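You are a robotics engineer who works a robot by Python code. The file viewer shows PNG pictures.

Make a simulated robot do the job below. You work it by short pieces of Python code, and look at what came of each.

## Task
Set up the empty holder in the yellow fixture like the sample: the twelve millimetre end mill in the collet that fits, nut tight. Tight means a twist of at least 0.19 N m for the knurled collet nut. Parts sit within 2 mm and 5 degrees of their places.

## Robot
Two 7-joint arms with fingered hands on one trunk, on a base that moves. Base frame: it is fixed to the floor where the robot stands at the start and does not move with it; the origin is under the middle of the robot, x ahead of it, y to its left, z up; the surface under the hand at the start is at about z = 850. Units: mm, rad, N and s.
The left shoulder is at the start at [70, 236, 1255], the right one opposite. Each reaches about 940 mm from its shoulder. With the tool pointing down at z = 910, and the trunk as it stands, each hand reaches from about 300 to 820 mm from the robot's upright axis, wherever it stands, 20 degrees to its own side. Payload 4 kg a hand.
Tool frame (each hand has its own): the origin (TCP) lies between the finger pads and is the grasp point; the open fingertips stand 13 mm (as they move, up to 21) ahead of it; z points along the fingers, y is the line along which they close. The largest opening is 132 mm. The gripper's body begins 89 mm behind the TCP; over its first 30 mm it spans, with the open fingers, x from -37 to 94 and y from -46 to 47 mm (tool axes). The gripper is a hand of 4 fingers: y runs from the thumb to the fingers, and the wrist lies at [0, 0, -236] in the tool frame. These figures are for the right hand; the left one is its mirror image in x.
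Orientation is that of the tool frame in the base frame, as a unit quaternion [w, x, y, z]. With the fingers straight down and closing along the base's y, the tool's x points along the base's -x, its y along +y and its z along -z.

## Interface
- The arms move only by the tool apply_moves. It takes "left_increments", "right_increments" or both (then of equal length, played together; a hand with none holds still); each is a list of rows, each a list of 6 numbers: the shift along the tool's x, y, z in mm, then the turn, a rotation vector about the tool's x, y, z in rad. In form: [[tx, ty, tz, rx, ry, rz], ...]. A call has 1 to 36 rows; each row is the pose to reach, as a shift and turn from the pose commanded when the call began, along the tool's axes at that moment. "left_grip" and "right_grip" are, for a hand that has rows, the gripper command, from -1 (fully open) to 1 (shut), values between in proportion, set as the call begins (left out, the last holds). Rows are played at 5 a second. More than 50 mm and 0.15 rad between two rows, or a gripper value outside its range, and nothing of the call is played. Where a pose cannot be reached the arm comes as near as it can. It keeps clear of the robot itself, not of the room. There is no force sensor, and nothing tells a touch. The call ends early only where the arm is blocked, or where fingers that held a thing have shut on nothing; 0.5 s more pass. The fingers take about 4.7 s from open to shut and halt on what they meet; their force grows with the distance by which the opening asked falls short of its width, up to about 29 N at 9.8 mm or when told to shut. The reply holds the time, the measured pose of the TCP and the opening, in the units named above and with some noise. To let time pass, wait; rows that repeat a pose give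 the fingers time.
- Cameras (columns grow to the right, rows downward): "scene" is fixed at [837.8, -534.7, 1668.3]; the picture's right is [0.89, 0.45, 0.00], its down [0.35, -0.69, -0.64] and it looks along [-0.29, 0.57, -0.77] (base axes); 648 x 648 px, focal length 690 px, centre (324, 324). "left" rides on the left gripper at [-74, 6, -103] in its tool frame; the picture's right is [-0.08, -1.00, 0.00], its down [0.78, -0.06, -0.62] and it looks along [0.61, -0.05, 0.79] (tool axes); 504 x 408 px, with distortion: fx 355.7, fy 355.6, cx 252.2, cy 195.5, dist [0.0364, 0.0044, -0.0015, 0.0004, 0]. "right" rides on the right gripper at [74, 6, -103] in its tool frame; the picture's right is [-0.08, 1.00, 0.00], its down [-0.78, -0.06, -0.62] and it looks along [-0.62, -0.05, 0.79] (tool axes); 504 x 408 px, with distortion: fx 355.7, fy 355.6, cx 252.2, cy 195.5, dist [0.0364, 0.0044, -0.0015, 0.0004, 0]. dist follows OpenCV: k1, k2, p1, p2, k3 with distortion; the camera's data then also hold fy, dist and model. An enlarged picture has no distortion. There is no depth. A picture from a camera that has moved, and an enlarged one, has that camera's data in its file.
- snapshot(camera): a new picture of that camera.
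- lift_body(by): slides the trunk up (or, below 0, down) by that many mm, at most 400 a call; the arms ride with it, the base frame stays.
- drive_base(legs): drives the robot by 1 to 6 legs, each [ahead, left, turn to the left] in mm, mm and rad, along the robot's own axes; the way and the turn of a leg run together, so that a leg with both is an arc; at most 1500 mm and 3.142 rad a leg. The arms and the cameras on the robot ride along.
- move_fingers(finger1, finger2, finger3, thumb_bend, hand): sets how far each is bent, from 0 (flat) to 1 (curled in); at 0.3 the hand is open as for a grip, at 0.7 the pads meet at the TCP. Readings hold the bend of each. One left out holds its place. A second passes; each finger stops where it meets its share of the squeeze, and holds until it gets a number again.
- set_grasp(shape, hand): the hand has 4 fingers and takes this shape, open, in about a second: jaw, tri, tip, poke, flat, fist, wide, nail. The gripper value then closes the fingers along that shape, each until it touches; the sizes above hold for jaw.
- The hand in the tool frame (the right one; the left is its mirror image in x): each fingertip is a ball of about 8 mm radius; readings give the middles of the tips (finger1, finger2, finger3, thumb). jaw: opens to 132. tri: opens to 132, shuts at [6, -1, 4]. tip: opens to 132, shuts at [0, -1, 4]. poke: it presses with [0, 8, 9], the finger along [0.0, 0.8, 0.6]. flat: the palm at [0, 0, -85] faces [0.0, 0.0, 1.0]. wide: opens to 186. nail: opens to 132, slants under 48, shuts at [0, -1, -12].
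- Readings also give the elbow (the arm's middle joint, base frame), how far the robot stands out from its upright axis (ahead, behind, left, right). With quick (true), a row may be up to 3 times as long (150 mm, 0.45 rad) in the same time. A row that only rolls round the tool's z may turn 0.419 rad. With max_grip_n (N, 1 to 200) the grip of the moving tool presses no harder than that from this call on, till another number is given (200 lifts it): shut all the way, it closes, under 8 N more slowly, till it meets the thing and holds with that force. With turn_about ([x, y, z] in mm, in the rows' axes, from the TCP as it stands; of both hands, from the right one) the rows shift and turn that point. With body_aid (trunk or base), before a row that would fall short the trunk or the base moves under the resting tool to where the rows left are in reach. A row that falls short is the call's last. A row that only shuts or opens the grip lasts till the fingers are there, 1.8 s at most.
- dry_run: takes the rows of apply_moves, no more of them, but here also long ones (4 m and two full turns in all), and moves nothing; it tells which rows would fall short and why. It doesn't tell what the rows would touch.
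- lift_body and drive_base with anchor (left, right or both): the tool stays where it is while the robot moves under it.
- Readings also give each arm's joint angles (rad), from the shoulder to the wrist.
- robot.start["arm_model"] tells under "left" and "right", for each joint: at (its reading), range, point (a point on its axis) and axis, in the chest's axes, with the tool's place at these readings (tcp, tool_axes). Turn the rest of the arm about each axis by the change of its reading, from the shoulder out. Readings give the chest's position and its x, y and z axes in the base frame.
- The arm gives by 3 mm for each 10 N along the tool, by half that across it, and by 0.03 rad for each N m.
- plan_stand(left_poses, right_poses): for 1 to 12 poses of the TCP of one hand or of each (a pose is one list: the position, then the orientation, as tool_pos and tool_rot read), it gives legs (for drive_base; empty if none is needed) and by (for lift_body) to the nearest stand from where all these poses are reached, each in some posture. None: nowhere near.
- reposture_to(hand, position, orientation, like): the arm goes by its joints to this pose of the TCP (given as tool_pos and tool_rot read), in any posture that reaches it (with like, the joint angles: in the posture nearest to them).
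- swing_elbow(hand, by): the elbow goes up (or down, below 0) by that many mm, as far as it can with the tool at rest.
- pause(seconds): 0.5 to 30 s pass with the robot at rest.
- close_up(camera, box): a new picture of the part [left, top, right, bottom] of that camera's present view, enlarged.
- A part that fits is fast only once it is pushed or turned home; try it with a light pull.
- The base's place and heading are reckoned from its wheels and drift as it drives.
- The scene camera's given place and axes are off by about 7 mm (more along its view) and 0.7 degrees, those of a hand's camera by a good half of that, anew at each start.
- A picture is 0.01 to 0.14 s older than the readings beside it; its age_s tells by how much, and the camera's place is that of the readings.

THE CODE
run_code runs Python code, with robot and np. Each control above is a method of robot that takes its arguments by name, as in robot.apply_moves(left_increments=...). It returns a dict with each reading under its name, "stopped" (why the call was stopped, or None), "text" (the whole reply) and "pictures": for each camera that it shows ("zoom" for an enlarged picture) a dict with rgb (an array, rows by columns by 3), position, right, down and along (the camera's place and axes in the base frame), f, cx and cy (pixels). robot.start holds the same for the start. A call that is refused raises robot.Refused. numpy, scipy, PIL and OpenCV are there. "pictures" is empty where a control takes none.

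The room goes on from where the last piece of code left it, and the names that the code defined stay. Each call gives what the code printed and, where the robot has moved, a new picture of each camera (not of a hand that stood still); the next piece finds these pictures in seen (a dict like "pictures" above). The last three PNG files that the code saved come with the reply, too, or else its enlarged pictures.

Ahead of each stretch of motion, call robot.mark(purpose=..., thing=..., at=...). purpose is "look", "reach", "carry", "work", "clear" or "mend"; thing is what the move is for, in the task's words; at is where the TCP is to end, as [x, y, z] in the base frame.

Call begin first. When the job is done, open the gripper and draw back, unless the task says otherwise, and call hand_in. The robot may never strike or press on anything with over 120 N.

Request:
begin()

```text
The code runs in /workdir/runs/start0.
t: 0.0
left_tool_pos: [463.7, 145.6, 1191.6]
left_tool_rot: [0.0, 0.0, 1.0, -0.001]
left_opening: 131.8
left_shape: jaw
left_bend: [0.3, 0.3, 0.3, 0.3]
left_fingertips: [[-22.7, 73.8, 4.4], [-0.2, 74.2, 4.6], [23.0, 73.6, 4.7], [0.1, -75.8, 4.2]]
left_joint angles: [2.442, 0.518, -1.932, 1.88, -1.461, 0.735, -1.878]
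left_elbow: [282.3, 381.2, 1489.5]
right_tool_pos: [482.1, -286.8, 1127.0]
right_tool_rot: [-0.001, -0.001, 1.0, -0.001]
right_opening: 131.9
right_shape: jaw
right_bend: [0.3, 0.3, 0.3, 0.3]
right_fingertips: [[22.9, 74.6, 5.3], [-0.3, 73.6, 4.7], [-23.3, 74.0, 4.8], [0.1, -75.9, 4.0]]
right_joint angles: [-0.443, 2.515, 0.559, 1.977, -1.075, 0.693, 1.072]
right_elbow: [220.1, -427.3, 1507.1]
trunk travel left (down, up): [-734.0, 206.0]
robot x, y, heading: [3.1, -1.9, -0.002]
stands out: [563.0, 288.0, 455.0, 509.0]
chest position: [4.1, -0.8, 1255.7]
chest axes: [[1.0, 0.0, -0.0031], [0.0, 1.0, 0.0004], [0.0031, -0.0004, 1.0]]
at 0 s; pictures: scene, right, left
```

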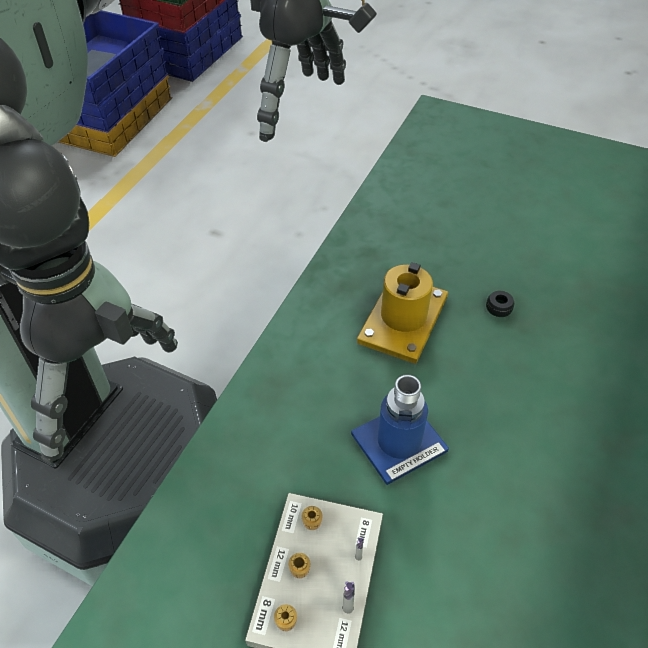

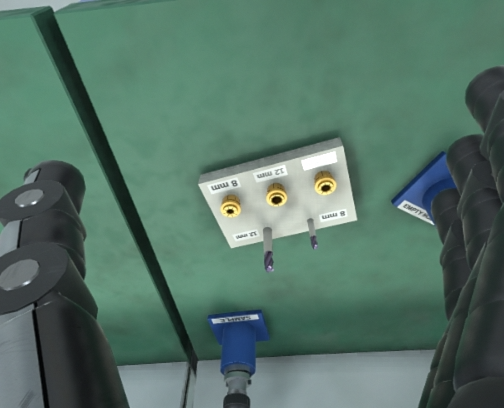

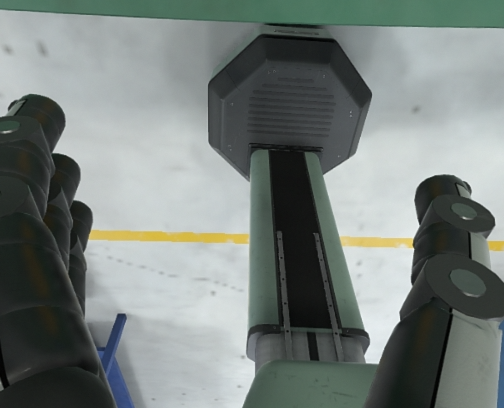

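```python
import pickle, json
from PIL import Image
print(robot.start.keys())
for k,v in robot.start['pictures'].items():
    print(k,{a:b for a,b in v.items() if a!='rgb'})
print(robot.start['arm_model'])
def cu(cam,box,name):
    r=robot.close_up(camera=cam,box=box)
    p=r['pictures']['zoom']
    Image.fromarray(p['rgb']).save(name+'.png')
    print(name,p['rgb'].shape,{a:b for a,b in p.items() if a!='rgb'})
    return p
z1=cu('scene',[350,250,460,360],'z1')
z2=cu('scene',[345,365,455,485],'z2')
z3=cu('scene',[465,270,535,340],'z3')
```

```text
dict_keys(['stopped', 'text', 't', 'left_tool_pos', 'left_tool_rot', 'left_opening', 'left_shape', 'left_bend', 'left_fingertips', 'left_joint angles', 'left_elbow', 'right_tool_pos', 'right_tool_rot', 'right_opening', 'right_shape', 'right_bend', 'right_fingertips', 'right_joint angles', 'right_elbow', 'trunk travel left (down, up)', 'robot x, y, heading', 'stands out', 'chest position', 'chest axes', 'pictures', 'arm_model'])
scene {'position': array([ 837.8, -534.7, 1668.3]), 'right': array([0.8907, 0.4546, 0.    ]), 'down': array([ 0.3497, -0.6853, -0.6388]), 'along': array([-0.2904,  0.569 , -0.7693]), 'f': 689.6, 'cx': 324.0, 'cy': 324.0, 'age_s': 0.042}
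right {'position': array([ 407.3, -280.5, 1228.8]), 'right': array([0.0783, 0.9969, 0.0011]), 'down': array([ 0.7846, -0.0624,  0.6169]), 'along': array([ 0.615 , -0.0474, -0.7871]), 'f': 355.7, 'cx': 252.2, 'cy': 195.5, 'fy': 355.6, 'dist': array([ 0.0364,  0.0044, -0.0015,  0.0004,  0.    ]), 'model': 'radial', 'age_s': 0.04}
left {'position': array([ 536.6,  151.3, 1294.9]), 'right': array([ 0.0789, -0.9969, -0.0014]), 'down': array([-0.7842, -0.063 ,  0.6172]), 'along': array([-0.6154, -0.0476, -0.7868]), 'f': 355.7, 'cx': 252.2, 'cy': 195.5, 'fy': 355.6, 'dist': array([ 0.0364,  0.0044, -0.0015,  0.0004,  0.    ]), 'model': 'radial', 'age_s': 0.02}
{'left': {'at': [2.44172, 0.51784, -1.9319, 1.87955, -1.46067, 0.73496, -1.87867], 'range': [[-1.15192, 2.96706], [-0.40143, 2.56563], [-2.56563, 2.56563], [0.03491, 2.51327], [-1.46608, 1.46608], [-2.00713, 2.00713], [-3.00197, 3.00197]], 'point': [[66.1, 162.8, 0.4], [66.1, 236.0, 0.4], [124.2, 287.6, 69.8], [277.6, 382.5, 235.9], [403.9, 130.5, 234.7], [454.3, 146.4, 176.7], [454.5, 146.4, 121.7]], 'axis': [[0.0, -1.0, 0.0004], [-0.767, 0.0003, 0.6417], [-0.5576, -0.4953, -0.6662], [0.6053, 0.3067, -0.7346], [-0.7038, -0.2249, -0.6739], [-0.3031, 0.953, -0.0015], [-0.0047, 0.0001, 1.0]], 'slides': [False, False, False, False, False, False, False], 'tcp': [455.4, 146.4, -59.7], 'tool_axes': [[-1.0, -0.0001, -0.0047], [-0.0001, 1.0, -0.0001], [0.0047, -0.0001, -1.0]]}, 'right': {'at': [-0.44279, 2.51519, 0.55851, 1.97676, -1.07477, 0.6922, 1.07111], 'range': [[-1.15192, 2.96706], [-0.40143, 2.56563], [-2.56563, 2.56563], [0.03491, 2.51327], [-1.46608, 1.46608], [-2.00713, 2.00713], [-3.00197, 3.00197]], 'point': [[66.1, -161.8, 0.5], [66.1, -235.0, 0.6], [102.0, -296.1, 77.0], [214.1, -425.1, 252.8], [428.6, -261.3, 171.2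], [472.9, -285.4, 111.0], [473.2, -285.4, 56.0]], 'axis': [[0.0, -1.0, 0.0004], [-0.9049, 0.0002, 0.4256], [0.3448, -0.5859, 0.7334], [-0.2679, 0.6874, 0.6751], [0.6721, -0.3687, 0.6421], [0.4796, 0.8775, 0.0019], [0.0053, -0.0008, -1.0]], 'slides': [False, False, False, False, False, False, False], 'tcp': [474.1, -285.6, -125.3], 'tool_axes': [[-1.0, 0.0006, -0.0053], [0.0006, 1.0, -0.0008], [0.0053, -0.0008, -1.0]]}}
z1 (648, 648, 3) {'position': array([ 837.8, -534.7, 1668.3]), 'right': array([0.8907, 0.4546, 0.    ]), 'down': array([ 0.3497, -0.6853, -0.6388]), 'along': array([-0.2904,  0.569 , -0.7693]), 'f': 4062.5, 'cx': -153.2, 'cy': 435.9, 'age_s': 0.042}
z2 (648, 648, 3) {'position': array([ 837.8, -534.7, 1668.3]), 'right': array([0.8907, 0.4546, 0.    ]), 'down': array([ 0.3497, -0.6853, -0.6388]), 'along': array([-0.2904,  0.569 , -0.7693]), 'f': 3724.0, 'cx': -86.4, 'cy': -221.4, 'age_s': 0.042}
z3 (648, 648, 3) {'position': array([ 837.8, -534.7, 1668.3]), 'right': array([0.8907, 0.4546, 0.    ]), 'down': array([ 0.3497, -0.6853, -0.6388]), 'along': array([-0.2904,  0.569 , -0.7693]), 'f': 6384.0, 'cx': -1305.3, 'cy': 499.9, 'age_s': 0.042}
at 0 s; pictures: z1.png, z2.png, z3.png
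```

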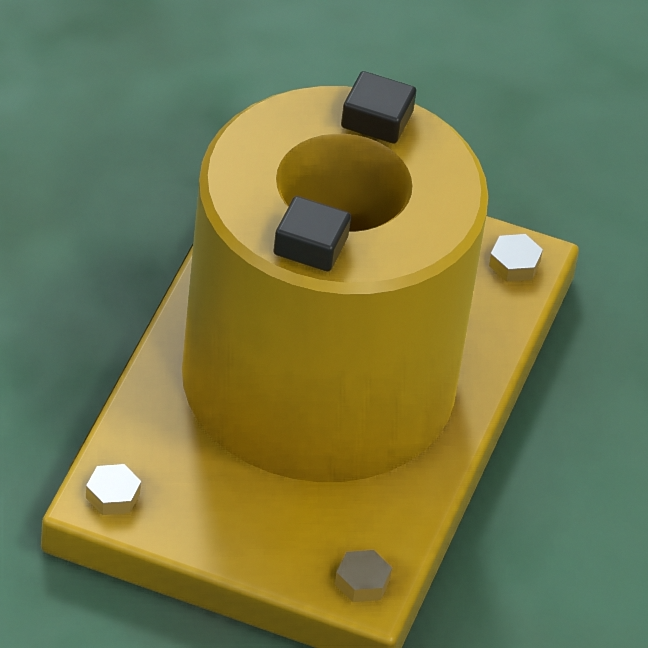

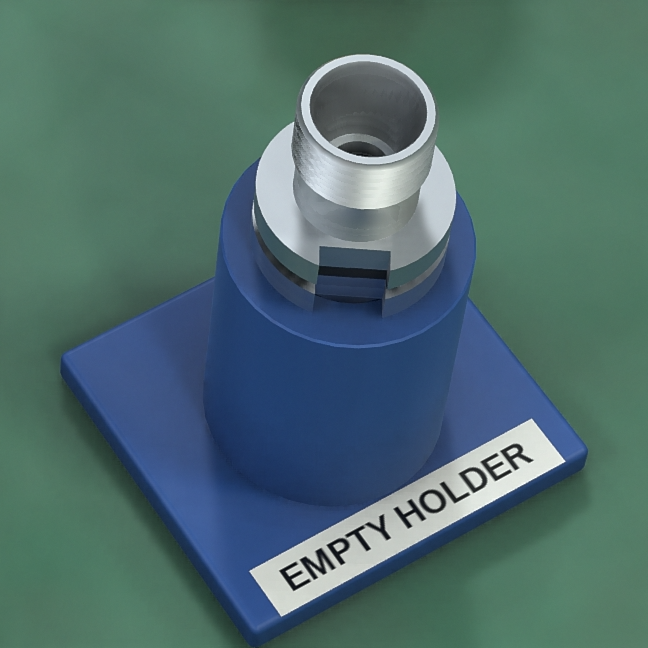

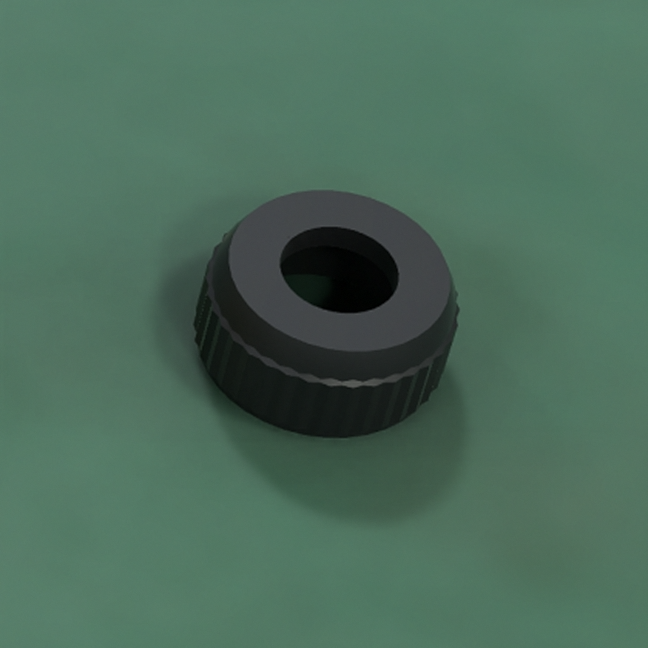

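```python
z4=cu('scene',[240,488,400,648],'z4')
z5=cu('right',[190,125,370,285],'z5')
z6=cu('right',[185,300,295,408],'z6')
```

```text
z4 (648, 648, 3) {'position': array([ 837.8, -534.7, 1668.3]), 'right': array([0.8907, 0.4546, 0.    ]), 'down': array([ 0.3497, -0.6853, -0.6388]), 'along': array([-0.2904,  0.569 , -0.7693]), 'f': 2793.0, 'cx': 340.2, 'cy': -664.2, 'age_s': 0.042}
z5 (408, 504, 3) {'position': array([ 407.3, -280.5, 1228.8]), 'right': array([0.0783, 0.9969, 0.0011]), 'down': array([ 0.7846, -0.0624,  0.6169]), 'along': array([ 0.615 , -0.0474, -0.7871]), 'f': 909.2, 'cx': 181.5, 'cy': 179.6, 'age_s': 0.04}
z6 (408, 504, 3) {'position': array([ 407.3, -280.5, 1228.8]), 'right': array([0.0783, 0.9969, 0.0011]), 'down': array([ 0.7846, -0.0624,  0.6169]), 'along': array([ 0.615 , -0.0474, -0.7871]), 'f': 1368.5, 'cx': 298.7, 'cy': -401.1, 'age_s': 0.04}
at 0 s; pictures: z4.png, z5.png, z6.png
```

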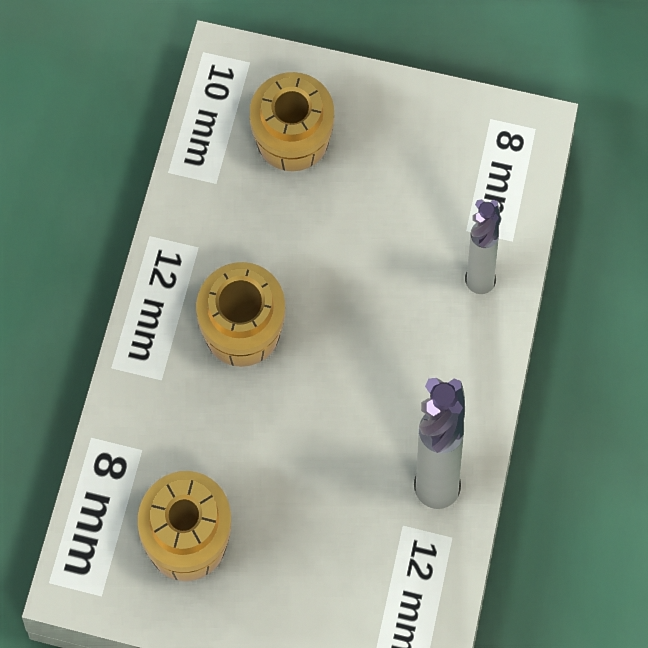

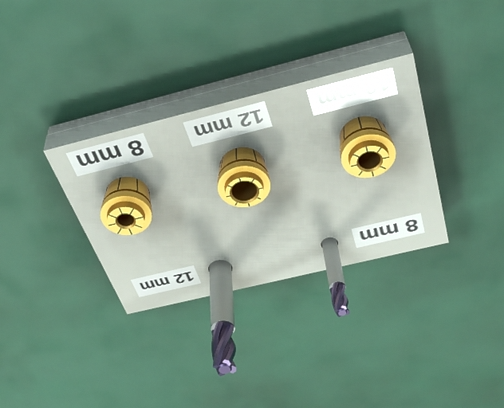

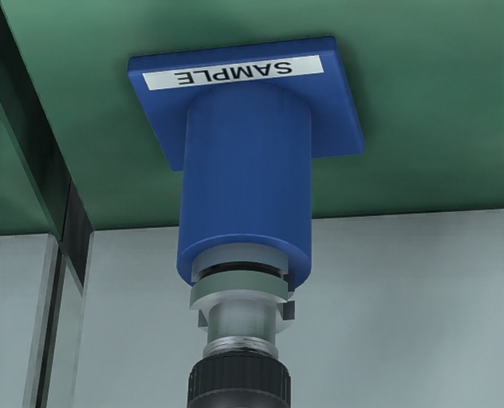

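```python
import cv2
from scipy.spatial.transform import Rotation as Rot
def ray(p,u,v):
    if 'dist' in p and p.get('dist') is not None:
        K=np.array([[p['f'],0,p['cx']],[0,p.get('fy',p['f']),p['cy']],[0,0,1]])
        x,y=cv2.undistortPoints(np.array([[[u,v]]],float),K,np.array(p['dist']))[0,0]
    else:
        x=(u-p['cx'])/p['f']; y=(v-p['cy'])/p['f']
    d=x*np.array(p['right'])+y*np.array(p['down'])+np.array(p['along'])
    return np.array(p['position'],float),d/np.linalg.norm(d)
def onz(p,u,v,z):
    o,d=ray(p,u,v); return o+d*(z-o[2])/d[2]
def proj(p,X):
    X=np.atleast_2d(np.array(X,float))-p['position']
    c=np.stack([X@p['right'],X@p['down'],X@p['along']],1)
    x=c[:,0]/c[:,2]; y=c[:,1]/c[:,2]
    if 'dist' in p and p.get('dist') is not None:
        k1,k2,p1,p2,k3=p['dist']; r2=x*x+y*y
        rad=1+k1*r2+k2*r2*r2+k3*r2**3
        x,y=x*rad+2*p1*x*y+p2*(r2+2*x*x), y*rad+p1*(r2+2*y*y)+2*p2*x*y
    return np.stack([p['f']*x+p['cx'],p.get('fy',p['f'])*y+p['cy']],1)
def tri(*obs):
    A=np.zeros((3,3));b=np.zeros(3);rs=[]
    for p,u,v in obs:
        o,d=ray(p,u,v);M=np.eye(3)-np.outer(d,d);A+=M;b+=M@o;rs.append((o,M))
    X=np.linalg.solve(A,b)
    return X.round(1),[round(float(np.linalg.norm(M@(X-o))),1) for o,M in rs]
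np.set_printoptions(suppress=True,precision=3,linewidth=160)
print('c12',tri((z4,240,301),(z5,244,191)))
print('c10',tri((z4,291,107),(z5,370,160)))
print('c8',tri((z4,184,515),(z5,125,220)))
print('m12 tip',tri((z4,444,395),(z5,227,368)))
print('m12 base',tri((z4,437,488),(z5,220,268)))
print('m8 tip',tri((z4,487,208),(z5,343,312)))
print('rack corners',tri((z4,198,21),(z5,413,53)),tri((z4,578,104),(z5,448,242)),tri((z4,23,617),(z5,44,150)))
for z in (850,):
    print('nut',onz(z3,322,350,z))
    print('fix corner',onz(z1,42,550,z))
    print('sample', onz(z6,130,57,z), onz(z6,333,37,z))
for z in (920,930,940,950,960):
    print(z,'fix top',onz(z1,344,182,z),onz(z1,201,182,z),onz(z1,488,195,z))
for z in (970,980,990,1000):
    print(z,'holder top',onz(z2,367,110,z),onz(z2,300,110,z))
```

```text
c12 (array([ 680.4, -278.3,  887. ]), [7.1, 7.1])
c10 (array([ 665.7, -219.7,  887.9]), [7.7, 7.7])
c8 (array([ 695. , -337. ,  886.2]), [6.6, 6.6])
m12 tip (array([ 749.2, -291.7,  937.1]), [7.1, 7.1])
m12 base (array([ 750. , -292.9,  866.2]), [7.3, 7.3])
m8 tip (array([ 734.6, -233.8,  918.2]), [7.1, 7.1])
rack corners (array([ 622.2, -199.4,  867.1]), [8.0, 8.0]) (array([ 738.1, -172. ,  869.1]), [7.5, 7.5]) (array([ 665.4, -375. ,  863.7]), [6.5, 6.5])
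nut [760.158 225.745 850.   ]
fix corner [590.638  59.447 850.   ]
sample [ 973.474 -405.203  850.   ] [ 965.068 -307.735  850.   ]
920 fix top [629.282 150.085 920.   ] [597.116 133.668 920.   ] [663.31  162.414 920.   ]
930 fix top [632.068 140.934 930.   ] [600.332 124.736 930.   ] [665.642 153.098 930.   ]
940 fix top [634.855 131.783 940.   ] [603.548 115.805 940.   ] [667.973 143.782 940.   ]
950 fix top [637.641 122.632 950.   ] [606.765 106.873 950.   ] [670.305 134.466 950.   ]
960 fix top [640.428 113.481 960.   ] [609.981  97.941 960.   ] [672.637 125.15  960.   ]
970 holder top [710.305 -58.518 970.   ] [696.76  -65.431 970.   ]
980 holder top [712.131 -65.337 980.   ] [698.78  -72.151 980.   ]
990 holder top [713.957 -72.156 990.   ] [700.8   -78.872 990.   ]
1000 holder top [ 715.783  -78.976 1000.   ] [ 702.82   -85.592 1000.   ]
at 0 s; pictures: none, as the robot has not moved
```

```python
S=robot.start
def Rq(q): return Rot.from_quat([q[1],q[2],q[3],q[0]]).as_matrix()
def qR(R):
    q=Rot.from_matrix(R).as_quat(); return [float(q[3]),float(q[0]),float(q[1]),float(q[2])]
def tips(r,h):
    return np.array(r[h+'_tool_pos'])+np.array(r[h+'_fingertips'])@Rq(r[h+'_tool_rot']).T
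sc=S['pictures']['scene']
for h in ('left','right'):
    print(h,tips(S,h),proj(sc,tips(S,h)),proj(S['pictures'][h],tips(S,h)))
print('edge',onz(sc,421,96,850),onz(sc,55,645,850),onz(sc,647,148,850))
z7=cu('scene',[245,40,355,150],'z7')
z8=cu('scene',[100,280,208,388],'z8')
z9=cu('scene',[0,370,108,478],'z9')
r=robot.snapshot(camera='scene'); print(r.keys()); print(r['text'])
```

```text
left [[ 486.4    219.391 1187.052]
 [ 463.9    219.791 1186.852]
 [ 440.7    219.19  1186.753]
 [ 463.6     69.792 1187.552]] [[346.813  69.809]
 [331.561  65.66 ]
 [315.724  61.73 ]
 [274.952 124.436]] [[ 21.31   93.832]
 [ 41.788 155.457]
 [ 60.694 206.005]
 [456.73  184.859]]
right [[ 459.04  -212.257 1121.597]
 [ 482.243 -213.209 1122.152]
 [ 505.242 -212.763 1122.006]
 [ 482.144 -362.708 1123.152]] [[139.752 319.955]
 [157.496 328.123]
 [176.374 335.875]
 [ 58.847 441.801]] [[483.31   99.612]
 [459.25  163.527]
 [443.618 212.516]
 [ 46.114 191.75 ]]
edge [426.179 725.563 850.   ] [ 473.347 -478.95   850.   ] [888.472 756.773 850.   ]
z7 (648, 648, 3) {'position': array([ 837.8, -534.7, 1668.3]), 'right': array([0.891, 0.455, 0.   ]), 'down': array([ 0.35 , -0.685, -0.639]), 'along': array([-0.29 ,  0.569, -0.769]), 'f': 4062.5, 'cx': 465.4, 'cy': 1673.0, 'age_s': 0.042}
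z8 (648, 648, 3) {'position': array([ 837.8, -534.7, 1668.3]), 'right': array([0.891, 0.455, 0.   ]), 'down': array([ 0.35 , -0.685, -0.639]), 'along': array([-0.29 ,  0.569, -0.769]), 'f': 4137.8, 'cx': 1344.0, 'cy': 264.0, 'age_s': 0.042}
z9 (648, 648, 3) {'position': array([ 837.8, -534.7, 1668.3]), 'right': array([0.891, 0.455, 0.   ]), 'down': array([ 0.35 , -0.685, -0.639]), 'along': array([-0.29 ,  0.569, -0.769]), 'f': 4137.8, 'cx': 1944.0, 'cy': -276.0, 'age_s': 0.042}
dict_keys(['stopped', 'text', 'taken', 'pictures'])
taken
at 0 s; pictures: z7.png, z8.png, z9.png
```

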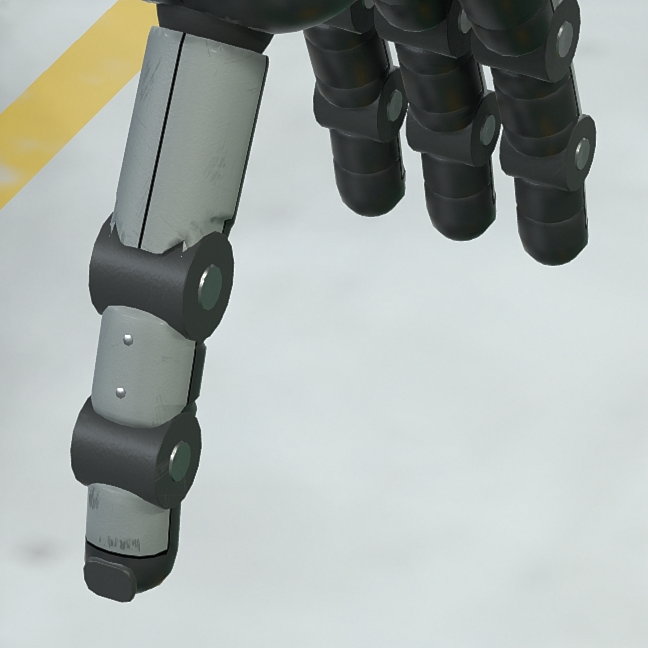

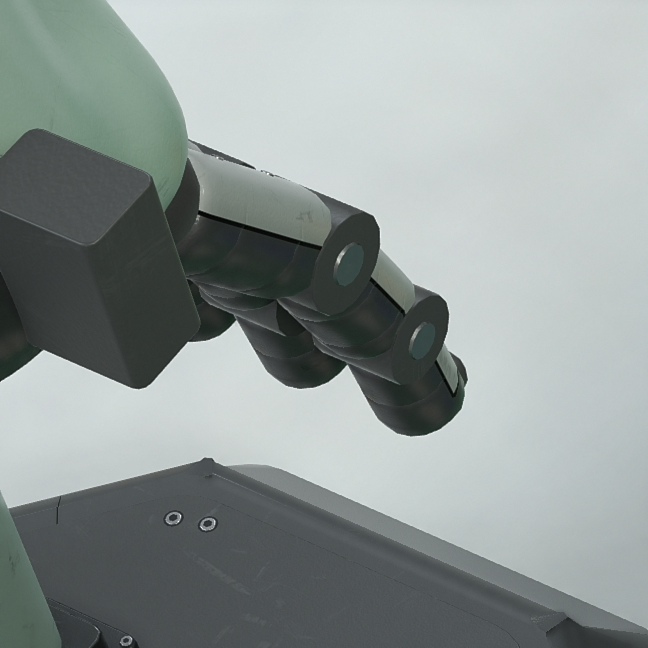

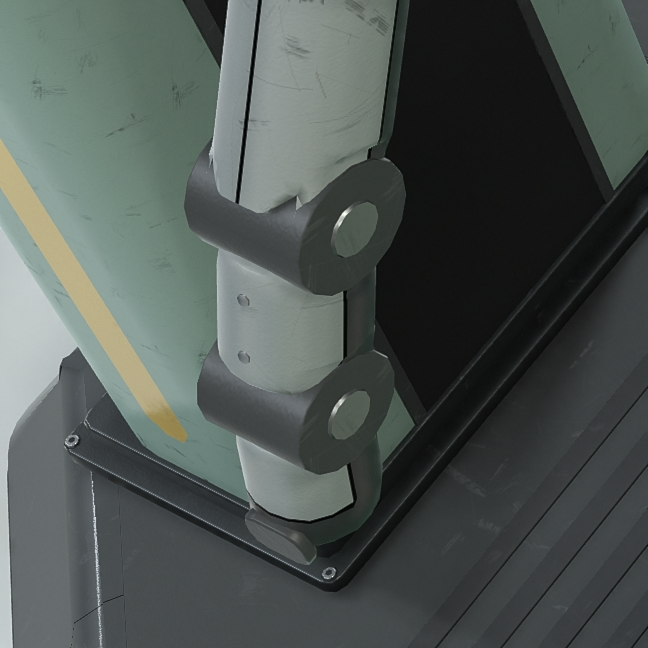

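```python
from scipy.optimize import least_squares
CORR={'scene':np.zeros(6),'right':np.zeros(6),'left':np.zeros(6)}
def corr(p,cam,c=None):
    c=CORR[cam] if c is None else c
    B=np.stack([p['right'],p['down'],p['along']],1)
    U,_,Vt=np.linalg.svd(B);B=U@Vt
    B2=B@Rot.from_rotvec(c[3:]).as_matrix()
    q=dict(p);q['position']=np.array(p['position'])+B@c[:3];q['right'],q['down'],q['along']=B2.T
    return q
TL=tips(S,'left');TR=tips(S,'right')
known=[('scene',z7,TL[0],552,230,.5),('scene',z7,TL[1],460,205,.5),('scene',z7,TL[2],369,181,.5),('scene',z7,TL[3],135,548,1.2),
('scene',z8,TR[2],413,386,.5),('scene',z8,TR[1],301,340,.5),('scene',z8,TR[0],194,293,.8),('scene',z9,TR[3],315,485,1.2)]
pts={'c12':[('scene',z4,240,301),('right',z5,244,191)],'c10':[('scene',z4,291,107),('right',z5,370,160)],'c8':[('scene',z4,184,515),('right',z5,125,220)],
'm12':[('scene',z4,444,395),('right',z5,227,368)],'m8':[('scene',z4,487,208),('right',z5,343,312)],
'r1':[('scene',z4,198,21),('right',z5,413,53)],'r2':[('scene',z4,578,104),('right',z5,448,242)],'r3':[('scene',z4,23,617),('right',z5,44,150)]}
samez=[['c12','c10','c8'],['r1','r2','r3']]
def BA(verbose=True):
    names=list(pts)
    X0=np.array([tri(*[(corr(p,c),u,v) for c,p,u,v in pts[n]])[0] for n in names])
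    cams=['scene','right','left']
    def err(p,X,u,v):
        d=(X-p['position'])@p['along']
        return (proj(p,X)[0]-[u,v])*d/p['f']
    def f(x):
        C={c:x[6*i:6*i+6] for i,c in enumerate(cams)};X=dict(zip(names,x[18:].reshape(-1,3)))
        r=[C['scene']/np.array([4,4,7,.007,.007,.007]),C['right']/np.array([2.3,2.3,4,.004,.004,.004]),C['left']/np.array([2.3,2.3,4,.004,.004,.004])]
        for c,p,P,u,v,s in known: r.append(err(corr(p,c,C[c]),P,u,v)/s)
        for n in names:
            for c,p,u,v in pts[n]: r.append(err(corr(p,c,C[c]),X[n],u,v)/.4)
        for g in samez:
            zz=np.array([X[n][2] for n in g]); r.append((zz-zz.mean())/.1)
        return np.concatenate(r)
    s=least_squares(f,np.concatenate([CORR[c] for c in cams]+[X0.ravel()]),x_scale='jac')
    cov=np.linalg.inv(s.jac.T@s.jac);sd=np.sqrt(np.diag(cov))
    for i,c in enumerate(cams):
        CORR[c]=s.x[6*i:6*i+6].copy()
        if verbose: print(c,CORR[c][:3],np.degrees(CORR[c][3:]),'sd',sd[6*i:6*i+3],np.degrees(sd[6*i+3:6*i+6]))
    X=dict(zip(names,s.x[18:].reshape(-1,3)))
    if verbose:
        for i,n in enumerate(names): print(n,X[n].round(1),sd[18+3*i:21+3*i].round(1),[err(corr(p,c),X[n],u,v).round(1).tolist() for c,p,u,v in pts[n]])
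        print([err(corr(p,c),P,u,v).round(1).tolist() for c,p,P,u,v,s_ in known]); print('cost',s.cost)
    return X
X=BA()
a=cu('right',[400,50,504,230],'a')
b=cu('right',[0,140,130,300],'b')
c=cu('right',[370,140,480,240],'c')
print(proj(corr(a,'right'),TR),proj(corr(b,'right'),TR))
```

```text
scene [ 2.438 -3.35  -3.856] [0.4   0.46  0.176] sd [2.788 2.482 2.021] [0.174 0.205 0.129]
right [-2.34  -0.678  2.338] [ 0.065 -0.076 -0.097] sd [1.498 2.218 1.289] [0.211 0.178 0.134]
left [-0. -0. -0.] [-0.  0. -0.] sd [2.3 2.3 4. ] [0.229 0.229 0.229]
c12 [ 681.9 -274.5  887. ] [1.3 1.3 3.6] [[-0.0, 0.1], [0.1, -0.0]]
c10 [ 667.9 -215.5  887. ] [1.2 1.5 3.6] [[0.0, -0.1], [-0.1, 0.0]]
c8 [ 695.8 -333.3  887. ] [1.3 1.1 3.6] [[-0.1, 0.1], [0.2, 0.1]]
m12 [ 751.2 -288.3  936.2] [1.3 1.3 3.3] [[0.2, -0.3], [-0.4, -0.1]]
m8 [ 737.3 -229.8  916.8] [1.2 1.5 3.5] [[-0.0, 0.1], [0.1, 0.0]]
r1 [ 624.3 -194.9  866.1] [1.3 1.7 3.8] [[0.1, -0.1], [-0.1, -0.0]]
r2 [ 741.7 -167.   866.1] [1.4 1.8 3.8] [[-0.0, 0.2], [0.2, -0.1]]
r3 [ 665.6 -371.1  866.1] [1.4 1.1 3.8] [[-0.1, -0.1], [-0.0, 0.2]]
[[-0.3, -0.2], [0.4, -0.1], [-0.0, 0.1], [-1.0, 0.5], [0.2, 0.1], [-0.0, 0.1], [0.1, -0.2], [-0.9, 0.1]]
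cost 6.121190824350217
a (408, 504, 3) {'position': array([ 407.3, -280.5, 1228.8]), 'right': array([0.078, 0.997, 0.001]), 'down': array([ 0.785, -0.062,  0.617]), 'along': array([ 0.615, -0.047, -0.787]), 'f': 817.0, 'cx': -99.3, 'cy': 329.2, 'age_s': 0.04}
b (408, 504, 3) {'position': array([ 407.3, -280.5, 1228.8]), 'right': array([0.078, 0.997, 0.001]), 'down': array([ 0.785, -0.062,  0.617]), 'along': array([ 0.615, -0.047, -0.787]), 'f': 912.5, 'cx': 673.7, 'cy': 141.4, 'age_s': 0.04}
c (408, 504, 3) {'position': array([ 407.3, -280.5, 1228.8]), 'right': array([0.078, 0.997, 0.001]), 'down': array([ 0.785, -0.062,  0.617]), 'along': array([ 0.615, -0.047, -0.787]), 'f': 1459.9, 'cx': -448.6, 'cy': 226.1, 'age_s': 0.04}
[[ 451.228  115.932]
 [ 395.532  261.985]
 [ 357.955  374.642]
 [-559.488  325.329]] [[1288.579  -96.797]
 [1226.374   66.329]
 [1184.405  192.154]
 [ 159.72   137.076]]
at 0 s; pictures: a.png, b.png, c.png
```

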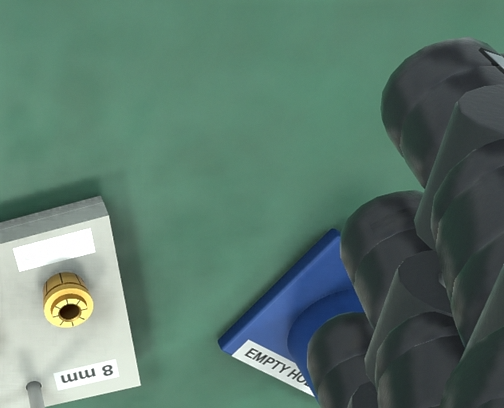

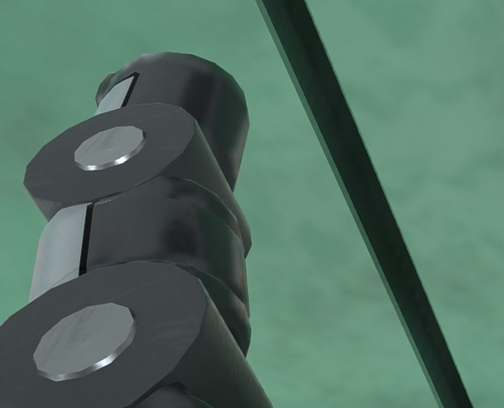

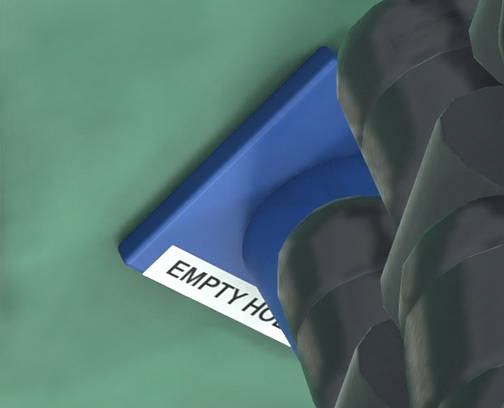

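```python
def Rz(a): return Rot.from_euler('z',a,degrees=True).as_matrix()
R0=np.diag([-1.,1,-1])
def RD(yaw): return Rz(yaw)@R0
def pose(p,yaw): return [float(v) for v in p]+qR(RD(yaw))
q1=corr(z1,'scene');q2=corr(z2,'scene');q3=corr(z3,'scene')
print('stand corner',tri((q2,258,637),(corr(c,'right'),121,262)),tri((q2,62,360),(corr(c,'right'),335,58)))
for z in (850,856,860): print('fix base',z,onz(q1,320,378,z),'holder base',onz(q2,324,402,z))
for z in (930,935,940): print('fix top',z,onz(q1,344,182,z),'keys',onz(q1,380,93,z+8),onz(q1,313,222,z+8))
for z in (950,): print('slot',onz(q2,319,247,z),onz(q2,391,251,z),'flange c',onz(q2,356,188,z))
for z in (870,): print('nut',onz(q3,340,270,z),onz(q3,229,265,z))
Rp=[pose([712,-55,975],0),pose([712,-55,1070],0),pose([630,148,975],-12),pose([630,148,1100],0),pose([682,-275,885],0),pose([751,-288,915],0)]
Lp=[pose([760,222,862],0),pose([630,148,985],0),pose([630,148,1080],0)]
print(robot.plan_stand(left_poses=Lp,right_poses=Rp)['text'])
print(robot.plan_stand(right_poses=Rp+Lp)['text'])
```

```text
stand corner (array([ 729. , -118.9,  852.9]), [0.2, 0.2]) (array([653.8, -69.1, 852.7]), [0.8, 0.8])
fix base 850 [636.642 163.548 850.   ] holder base [717.778 -49.705 850.   ]
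fix base 856 [638.123 158.469 856.   ] holder base [718.668 -53.23  856.   ]
fix base 860 [639.111 155.083 860.   ] holder base [719.261 -55.581 860.   ]
fix top 930 [636.844 159.389 930.   ] keys [635.404 185.197 938.   ] [637.333 135.744 938.   ]
fix top 935 [638.21  154.729 935.   ] keys [636.795 180.311 943.   ] [638.711 131.194 943.   ]
fix top 940 [639.576 150.069 940.   ] keys [638.185 175.425 948.   ] [640.088 126.644 948.   ]
slot [715.896 -71.185 950.   ] [731.083 -64.742 950.   ] flange c [717.335 -52.29  950.   ]
nut [766.52  244.769 870.   ] [749.31  237.351 870.   ]
legs: [[225.0, 75.0, 0.0]]
by: 0.0
legs: [[225.0, 150.0, 0.0]]
by: 0.0
at 0 s; pictures: scene
```

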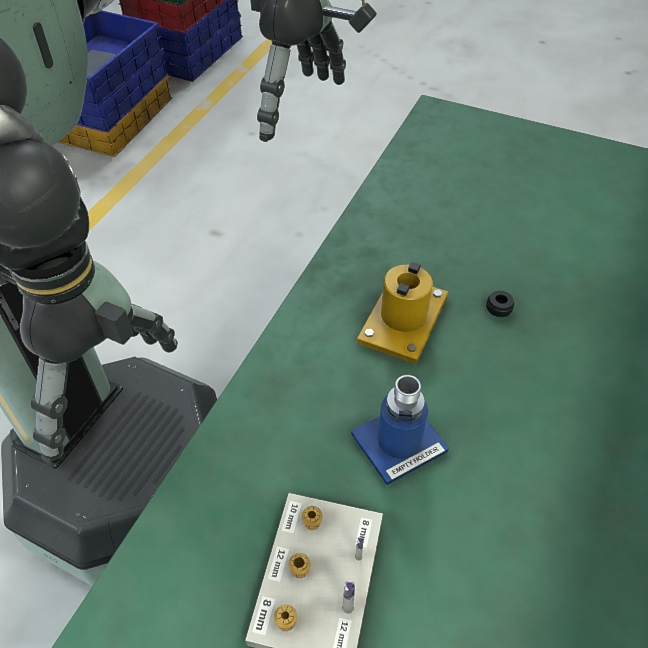

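```python
AM=S['arm_model']
def fk(h,q):
    m=AM[h];R=np.eye(3);t=np.zeros(3);P=[];A=[]
    for i in range(7):
        a=np.array(m['axis'][i]);a=a/np.linalg.norm(a);p=np.array(m['point'][i])
        P.append(R@p+t);A.append(R@a)
        th=q[i]-m['at'][i];K=np.array([[0,-a[2],a[1]],[a[2],0,-a[0]],[-a[1],a[0],0]])
        Ri=np.eye(3)+np.sin(th)*K+(1-np.cos(th))*K@K
        t=R@(p-Ri@p)+t;R=R@Ri
    return R@np.array(m['tcp'])+t,R@np.array(m['tool_axes']).T,np.array(P),np.array(A)
def ik(h,p,R,q0,it=60):
    lo,hi=np.array(AM[h]['range']).T;q=np.array(q0,float);mid=(lo+hi)/2;hw=(hi-lo)/2
    for k in range(it):
        pp,RR,P,A=fk(h,q)
        e=np.r_[(p-pp)/300,Rot.from_matrix(R@RR.T).as_rotvec()]
        J=np.r_[np.cross(A,pp-P).T/300,A.T]
        Ji=J.T@np.linalg.inv(J@J.T+1e-4*np.eye(6))
        g=-((q-mid)/hw)**5*(0.25 if k<it-8 else 0)
        dq=Ji@e+(np.eye(7)-Ji@J)@g
        n=np.abs(dq).max()
        if n>.25:dq*=.25/n
        q=np.clip(q+dq,lo,hi)
    pp,RR,P,A=fk(h,q)
    return q,np.linalg.norm(p-pp)+300*np.linalg.norm(Rot.from_matrix(R@RR.T).as_rotvec()),np.minimum(q-lo,hi-q).min(),P[3]
for h in ('left','right'):
    print(np.linalg.norm(np.diff(np.array(AM[h]['point']),axis=0),axis=1))
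T={'hold':[718,-52,972],'holdup':[718,-52,1050],'fix':[638,155,975],'fixup':[638,155,1090],'col':[682,-275,885],'mill':[751,-288,915],'millup':[751,-288,980]}
for bx,by,bz in [(150,0,0),(150,0,-100),(170,30,-50),(225,75,0)]:
    ch=np.array([4+bx,by,1256+bz]);print('stand',bx,by,bz)
    for yaw in (-90,-45,0,45,90):
        o=[]
        for n,p in T.items():
            q,e,m,el=ik('right',np.array(p)-ch,RD(yaw),S['right_joint angles'])
            o.append(f'{n}:{e:.0f}/{m:.2f}')
        print(yaw,' '.join(o))
    for n,p in {'nut':[766,245,860],'fix':[638,155,985],'fixup':[638,155,1070]}.items():
        print(' L',n,[ '%d:%.0f/%.2f'%((yaw,)+ik('left',np.array(p)-ch,RD(yaw),S['left_joint angles'])[1:3]) for yaw in (-135,-90,-45,0,45,90,135,180)])
```

```text
[ 73.2   104.185 245.208 281.881  78.466  55.   ]
[ 73.2   104.206 245.18  281.956  78.532  55.001]
stand 150 0 0
-90 hold:241/0.00 holdup:223/0.00 fix:423/0.00 fixup:392/0.00 col:0/0.01 mill:27/0.00 millup:11/0.00
-45 hold:240/0.00 holdup:224/0.00 fix:492/0.00 fixup:461/0.00 col:0/0.03 mill:27/0.00 millup:19/0.00
0 hold:240/0.00 holdup:225/0.00 fix:492/0.00 fixup:460/0.00 col:0/0.02 mill:27/0.00 millup:21/0.00
45 hold:240/0.00 holdup:225/0.00 fix:492/0.00 fixup:460/0.00 col:0/0.02 mill:27/0.00 millup:21/0.00
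90 hold:240/0.00 holdup:225/0.00 fix:492/0.00 fixup:460/0.00 col:0/0.02 mill:27/0.00 millup:21/0.00
 L nut ['-135:585/0.00', '-90:307/0.00', '-45:0/0.01', '0:0/0.30', '45:0/0.24', '90:0/0.23', '135:0/0.23', '180:0/0.23']
 L fix ['-135:326/0.00', '-90:61/0.00', '-45:0/0.29', '0:0/0.25', '45:0/0.24', '90:0/0.24', '135:0/0.24', '180:0/0.24']
 L fixup ['-135:296/0.00', '-90:61/0.00', '-45:0/0.27', '0:0/0.22', '45:0/0.22', '90:0/0.22', '135:0/0.22', '180:0/0.21']
stand 150 0 -100
-90 hold:224/0.00 holdup:241/0.00 fix:395/0.00 fixup:419/0.00 col:0/0.08 mill:14/0.00 millup:29/0.00
-45 hold:226/0.00 holdup:242/0.00 fix:463/0.00 fixup:460/0.00 col:0/0.06 mill:21/0.00 millup:35/0.00
0 hold:227/0.00 holdup:243/0.00 fix:463/0.00 fixup:459/0.00 col:0/0.05 mill:23/0.00 millup:36/0.00
45 hold:227/0.00 holdup:243/0.00 fix:462/0.00 fixup:459/0.00 col:0/0.05 mill:23/0.00 millup:36/0.00
90 hold:226/0.00 holdup:243/0.00 fix:462/0.00 fixup:459/0.00 col:0/0.05 mill:23/0.00 millup:36/0.00
 L nut ['-135:518/0.00', '-90:281/0.00', '-45:0/0.02', '0:0/0.24', '45:0/0.20', '90:0/0.19', '135:0/0.19', '180:0/0.19']
 L fix ['-135:291/0.00', '-90:62/0.00', '-45:0/0.26', '0:0/0.22', '45:0/0.21', '90:0/0.21', '135:0/0.21', '180:0/0.21']
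 L fixup ['-135:269/0.00', '-90:72/0.00', '-45:0/0.24', '0:0/0.18', '45:0/0.17', '90:0/0.17', '135:0/0.17', '180:0/0.17']
stand 170 30 -50
-90 hold:159/0.00 holdup:164/0.00 fix:348/0.00 fixup:344/0.00 col:0/0.15 mill:0/0.05 millup:0/0.04
-45 hold:160/0.00 holdup:167/0.00 fix:417/0.00 fixup:401/0.00 col:0/0.12 mill:0/0.02 millup:0/0.02
0 hold:161/0.00 holdup:167/0.00 fix:417/0.00 fixup:401/0.00 col:0/0.11 mill:0/0.02 millup:0/0.01
45 hold:161/0.00 holdup:167/0.00 fix:417/0.00 fixup:401/0.00 col:0/0.11 mill:0/0.02 millup:0/0.01
90 hold:161/0.00 holdup:167/0.00 fix:416/0.00 fixup:400/0.00 col:0/0.11 mill:0/0.02 millup:0/0.01
 L nut ['-135:510/0.00', '-90:240/0.00', '-45:0/0.09', '0:0/0.26', '45:0/0.23', '90:0/0.22', '135:0/0.22', '180:0/0.22']
 L fix ['-135:264/0.00', '-90:37/0.00', '-45:0/0.29', '0:0/0.26', '45:0/0.25', '90:0/0.25', '135:0/0.25', '180:0/0.25']
 L fixup ['-135:241/0.00', '-90:37/0.00', '-45:0/0.27', '0:0/0.23', '45:0/0.22', '90:0/0.22', '135:0/0.22', '180:0/0.22']
stand 225 75 0
-90 hold:57/0.00 holdup:53/0.00 fix:289/0.00 fixup:240/0.00 col:0/0.21 mill:0/0.17 millup:0/0.20
-45 hold:61/0.00 holdup:57/0.00 fix:350/0.00 fixup:311/0.00 col:0/0.23 mill:0/0.16 millup:0/0.17
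0 hold:63/0.00 holdup:59/0.00 fix:350/0.00 fixup:311/0.00 col:0/0.23 mill:0/0.16 millup:0/0.17
45 hold:63/0.00 holdup:59/0.00 fix:350/0.00 fixup:311/0.00 col:0/0.23 mill:0/0.16 millup:0/0.17
90 hold:63/0.00 holdup:59/0.00 fix:350/0.00 fixup:311/0.00 col:0/0.23 mill:0/0.16 millup:0/0.17
 L nut ['-135:458/0.00', '-90:160/0.00', '-45:0/0.24', '0:0/0.28', '45:0/0.26', '90:0/0.26', '135:0/0.26', '180:0/0.26']
 L fix ['-135:190/0.00', '-90:0/0.02', '-45:0/0.33', '0:0/0.31', '45:0/0.30', '90:0/0.30', '135:0/0.30', '180:0/0.30']
 L fixup ['-135:175/0.00', '-90:0/0.01', '-45:0/0.31', '0:0/0.29', '45:0/0.29', '90:0/0.29', '135:0/0.29', '180:0/0.28']
at 0 s; pictures: none, as the robot has not moved
```

```python
rng=np.random.default_rng(0)
def ikall(h,p,R,n=14):
    lo,hi=np.array(AM[h]['range']).T;out=[]
    for i in range(n):
        q,e,m,el=ik(h,p,R,lo+(hi-lo)*(.1+.8*rng.random(7)),50)
        if e<1 and not any(np.abs(q-o[0]).max()<.6 for o in out): out.append((q,m,el))
    return sorted(out,key=lambda o:-o[1])
import time
t0=time.time()
ch=np.array([4+160,0,1256.])
for h in ('right','left'):
  for n in ('hold','fix','col','mill'):
    for q,m,el in ikall(h,np.array(T[n])-ch,RD(0 if h=='right' else 180)): print(h,n,q.round(2),round(m,2),(el+ch).round())
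print(time.time()-t0)
```

```text
right hold [ 1.93  0.21 -2.04  1.53 -1.19  0.37  1.31] 0.28 [ 558. -278. 1367.]
right fix [ 1.94 -0.29 -1.96  1.3  -1.18  0.47  1.61] 0.11 [ 537. -109. 1362.]
right col [ 1.72  0.8  -1.98  1.75 -1.26  0.05  0.93] 0.21 [ 491. -465. 1284.]
right col [-1.09  2.53  0.61  1.81 -0.84  0.24  1.1 ] 0.03 [ 504. -419. 1371.]
right mill [ 1.78  0.67 -2.03  1.45 -1.27  0.2   0.77] 0.2 [ 516. -430. 1304.]
right mill [ 1.92 -0.39  2.28  1.51  1.02  0.36  2.04] 0.01 [ 547. -124. 1351.]
left hold [ 1.9  -0.08 -2.03  1.28 -1.2   0.46  1.37] 0.27 [ 560.  182. 1357.]
left fix [ 2.    0.57 -2.03  1.98 -1.23  0.24  1.37] 0.24 [ 516.  399. 1372.]
1.3345403671264648
at 0 s; pictures: none, as the robot has not moved
```

```python
T2=dict(T);T2['nut']=[766,245,858];T2['view']=[680,0,1170]
for bx,by,hd in [(160,-200,0),(150,-150,-10),(140,-120,-15),(130,-100,-20),(120,-60,-25),(100,-100,-25),(100,-30,-30)]:
    ch=np.array([bx,by,1256.]);Rb=Rz(hd);o=[]
    for n,p in T2.items():
        q,e,m,el=ik('left',Rb.T@(np.array(p)-ch),Rb.T@RD(105),S['left_joint angles'])
        o.append(f'{n}:{e:.0f}/{m:.2f}/{q[3]:.2f}/{q[6]:.1f}')
    print(bx,by,hd,' '.join(o))
qs=corr(sc,'scene');print(onz(qs,421,96,846),onz(qs,55,645,846))
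pl=S['pictures']['left']
print([onz(pl,u,v,0).round() for u,v in [(503,30),(503,240),(400,240),(0,30)]])
pr=corr(S['pictures']['right'],'right')
print([onz(pr,u,v,846).round() for u,v in [(0,12),(60,8),(198,360),(432,350)]])
```

```text
160 -200 0 hold:0/0.24/1.62/-0.1 holdup:0/0.22/1.63/-0.1 fix:0/0.08/1.91/-0.5 fixup:1/0.00/1.88/-0.5 col:0/0.27/1.29/0.1 mill:0/0.12/0.85/-0.1 millup:0/0.13/0.93/-0.1 nut:0/0.19/1.04/-1.0 view:0/0.13/1.71/-0.3
150 -150 -10 hold:0/0.22/1.72/-0.0 holdup:0/0.19/1.72/-0.0 fix:2/0.00/2.05/-0.3 fixup:15/0.00/2.04/-0.4 col:0/0.27/1.30/0.2 mill:0/0.22/0.89/-0.1 millup:0/0.23/0.97/-0.0 nut:0/0.18/1.29/-0.9 view:0/0.09/1.81/-0.1
140 -120 -15 hold:0/0.21/1.73/0.0 holdup:0/0.18/1.73/0.0 fix:17/0.00/2.10/-0.3 fixup:25/0.00/2.08/-0.3 col:0/0.27/1.27/0.2 mill:0/0.22/0.85/-0.0 millup:0/0.22/0.92/0.0 nut:0/0.17/1.37/-0.8 view:0/0.07/1.82/-0.1
130 -100 -20 hold:0/0.19/1.75/0.1 holdup:0/0.15/1.75/0.0 fix:52/0.00/2.13/-0.2 fixup:62/0.00/2.12/-0.2 col:0/0.26/1.27/0.2 mill:0/0.21/0.85/-0.0 millup:0/0.21/0.92/0.0 nut:0/0.15/1.42/-0.8 view:0/0.04/1.84/-0.0
120 -60 -25 hold:0/0.18/1.73/0.1 holdup:0/0.14/1.73/0.1 fix:69/0.00/2.17/-0.1 fixup:85/0.00/2.15/-0.1 col:0/0.25/1.18/0.2 mill:0/0.20/0.72/-0.0 millup:0/0.20/0.80/0.0 nut:0/0.14/1.48/-0.7 view:0/0.03/1.84/0.0
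100 -100 -25 hold:0/0.15/1.70/-0.0 holdup:0/0.11/1.70/-0.0 fix:112/0.00/2.06/-0.3 fixup:195/0.00/2.04/-0.3 col:0/0.25/1.26/0.2 mill:0/0.20/0.82/-0.1 millup:0/0.19/0.89/-0.0 nut:0/0.15/1.32/-0.8 view:1/0.00/1.79/-0.1
100 -30 -30 hold:0/0.16/1.68/0.1 holdup:0/0.12/1.68/0.1 fix:95/0.00/2.15/-0.1 fixup:135/0.00/2.14/-0.1 col:0/0.23/1.08/0.2 mill:0/0.25/0.59/-0.0 millup:0/0.22/0.67/-0.0 nut:0/0.14/1.48/-0.7 view:0/0.00/1.80/0.0
[428.753 766.403 846.   ] [ 472.241 -467.598  846.   ]
[array([ 285., -702.,    0.]), array([ -660., -1204.,     0.]), array([-704., -699.,    0.]), array([153., 965.,   0.])]
[array([ 466., -528.,  846.]), array([ 466., -471.,  846.]), array([1135., -454.,  846.]), array([1126.,   23.,  846.])]
at 0 s; pictures: none, as the robot has not moved
```

```python
T3={k:T2[k] for k in ('fixup','mill','nut')}
res=[]
t0=time.time()
for bx in (160,):
 for by in (-160,-200,-240,-280):
  for hd in (-5,0,5,10,15):
   for bz in (0,80,150):
    ch=np.array([bx,by,1256.+bz]);Rb=Rz(hd);o=[];mm=[]
    for n,p in T3.items():
        q,e,m,el=ik('left',Rb.T@(np.array(p)-ch),Rb.T@RD(105),[1.9,.3,-2,1.5,-1.2,.3,0],30)
        o.append(f'{n}:{e:.0f}/{m:.2f}/{q[3]:.2f}');mm.append(min(m,(q[3]-.4)/2) if e<1 else -1)
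    res.append((min(mm),bx,by,hd,bz,' '.join(o)))
for r_ in sorted(res,reverse=True)[:14]: print(r_)
print(time.time()-t0)
```

```text
(np.float64(0.0499819622987101), 160, -200, -5, 150, 'fixup:0/0.05/1.96 mill:0/0.18/0.61 nut:0/0.41/0.79')
(np.float64(0.048534709291522926), 160, -200, 0, 80, 'fixup:0/0.05/1.91 mill:0/0.07/0.65 nut:0/0.30/0.88')
(np.float64(0.04842525743913412), 160, -240, 5, 80, 'fixup:0/0.08/1.79 mill:0/0.05/0.65 nut:0/0.31/0.51')
(np.float64(0.024788547668783023), 160, -240, 5, 0, 'fixup:0/0.02/1.75 mill:0/0.10/0.85 nut:0/0.21/0.76')
(np.float64(0.019131144847095216), 160, -160, -5, 80, 'fixup:0/0.02/2.03 mill:0/0.09/0.64 nut:0/0.31/1.10')
(np.float64(0.01742938873718783), 160, -280, 10, 0, 'fixup:0/0.05/1.60 mill:0/0.07/0.82 nut:0/0.12/0.43')
(np.float64(0.01661684304058264), 160, -240, -5, 150, 'fixup:0/0.02/1.89 mill:0/0.26/0.83 nut:0/0.42/0.62')
(np.float64(0.009203750990027348), 160, -240, 0, 80, 'fixup:0/0.01/1.85 mill:0/0.23/0.86 nut:0/0.30/0.73')
(np.float64(0.0043473325067122925), 160, -240, 0, 150, 'fixup:0/0.08/1.84 mill:0/0.16/0.60 nut:0/0.37/0.41')
(np.float64(0.0), 160, -200, 0, 0, 'fixup:1/0.00/1.88 mill:0/0.12/0.85 nut:0/0.21/1.04')
(np.float64(0.0), 160, -280, 5, 0, 'fixup:1/0.00/1.68 mill:0/0.23/1.00 nut:0/0.22/0.55')
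(np.float64(-0.0064497854813357625), 160, -280, 5, 80, 'fixup:0/0.05/1.71 mill:0/0.20/0.83 nut:0/0.22/0.39')
(np.float64(-0.03511951306745059), 160, -280, 0, 150, 'fixup:0/0.06/1.76 mill:0/0.26/0.80 nut:0/0.15/0.33')
(-1, 160, -160, 15, 150, 'fixup:0/0.24/1.69 mill:407/0.00/0.07 nut:131/0.00/0.26')
1.144782304763794
at 0 s; pictures: none, as the robot has not moved
```

```python
for bx,by,bz in [(140,20,0),(150,30,0),(160,20,0),(160,40,0),(160,60,0),(160,40,50)]:
    ch=np.array([bx,by,1256.+bz]);o=[]
    for h,n,yaw in [('left','hold',116),('left','holdup',116),('left','fix',95),('left','fixup',95),('left','nut',100),('right','col',-30),('right','mill',-30),('right','fix',-30),('right','fixup',-30)]:
        q,e,m,el=ik(h,np.array(T2[n])-ch,RD(yaw),[1.9,.3,-2,1.5,-1.2,.3,0],60)
        o.append(f'{h[0]}{n}:{e:.0f}/{m:.2f}/{q[3]:.1f}/{q[6]:.1f}')
    print(bx,by,bz,' '.join(o))
```

```text
140 20 0 lhold:0/0.22/1.1/0.2 lholdup:0/0.20/1.1/0.2 lfix:0/0.26/1.9/-0.1 lfixup:0/0.22/1.9/-0.2 lnut:0/0.23/1.2/-0.6 rcol:0/0.20/1.6/1.4 rmill:0/0.19/1.3/1.2 rfix:0/0.16/1.3/2.0 rfixup:0/0.15/1.3/2.0
150 30 0 lhold:0/0.21/1.1/0.2 lholdup:0/0.19/1.1/0.2 lfix:0/0.26/1.9/-0.1 lfixup:0/0.23/1.9/-0.1 lnut:0/0.24/1.2/-0.6 rcol:0/0.20/1.7/1.3 rmill:0/0.18/1.4/1.2 rfix:0/0.20/1.3/2.1 rfixup:0/0.19/1.3/2.1
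160 20 0 lhold:0/0.26/1.2/0.2 lholdup:0/0.24/1.2/0.2 lfix:0/0.26/2.0/-0.1 lfixup:0/0.23/1.9/-0.1 lnut:0/0.24/1.3/-0.6 rcol:0/0.20/1.7/1.4 rmill:0/0.19/1.4/1.2 rfix:0/0.18/1.4/2.1 rfixup:0/0.17/1.3/2.1
160 40 0 lhold:0/0.20/1.1/0.2 lholdup:0/0.18/1.1/0.2 lfix:0/0.27/1.9/-0.0 lfixup:0/0.24/1.9/-0.1 lnut:0/0.24/1.3/-0.5 rcol:0/0.19/1.7/1.3 rmill:0/0.18/1.4/1.2 rfix:0/0.24/1.4/2.1 rfixup:0/0.24/1.4/2.1
160 60 0 lhold:0/0.13/1.0/0.2 lholdup:0/0.11/1.1/0.2 lfix:0/0.28/1.9/-0.0 lfixup:0/0.26/1.9/-0.0 lnut:0/0.25/1.3/-0.5 rcol:0/0.19/1.7/1.3 rmill:0/0.17/1.4/1.1 rfix:0/0.27/1.5/2.1 rfixup:0/0.28/1.5/2.1
160 40 50 lhold:0/0.19/1.1/0.2 lholdup:0/0.19/1.1/0.2 lfix:0/0.28/1.9/-0.1 lfixup:0/0.26/1.9/-0.0 lnut:0/0.26/1.2/-0.6 rcol:0/0.23/1.6/1.3 rmill:0/0.21/1.3/1.2 rfix:0/0.23/1.4/2.1 rfixup:0/0.24/1.4/2.1
at 0 s; pictures: none, as the robot has not moved
```

```python
robot.mark(purpose="reach",thing="the empty holder",at=[614,176,1191])
r=robot.drive_base(legs=[[150,30,0]])
print(r['text']);last=r
```

```text
t: 2.1
left_tool_pos: [611.6, 174.2, 1190.9]
left_tool_rot: [-0.001, 0.001, 1.0, 0.0]
left_opening: 131.8
left_shape: jaw
left_bend: [0.3, 0.3, 0.3, 0.3]
left_fingertips: [[-22.7, 73.8, 4.4], [-0.2, 74.2, 4.6], [23.0, 73.6, 4.7], [0.1, -75.8, 4.2]]
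left_joint angles: [2.442, 0.517, -1.932, 1.878, -1.463, 0.737, -1.88]
left_elbow: [429.9, 408.2, 1491.3]
right_tool_pos: [628.8, -258.0, 1125.0]
right_tool_rot: [-0.002, 0.002, 1.0, 0.0]
right_opening: 131.9
right_shape: jaw
right_bend: [0.3, 0.3, 0.3, 0.3]
right_fingertips: [[22.9, 74.6, 5.3], [-0.3, 73.6, 4.7], [-23.3, 74.0, 4.8], [0.1, -75.9, 4.0]]
right_joint angles: [-0.442, 2.515, 0.559, 1.977, -1.075, 0.695, 1.07]
right_elbow: [364.9, -395.4, 1507.1]
trunk travel left (down, up): [-734.0, 206.0]
robot x, y, heading: [147.2, 29.4, -0.004]
stands out: [564.0, 288.0, 455.0, 508.0]
chest position: [152.7, 28.9, 1254.1]
chest axes: [[1.0, -0.0021, -0.0038], [0.0021, 1.0, 0.0003], [0.0038, -0.0003, 1.0]]
at 2 s; pictures: scene, right, left
```

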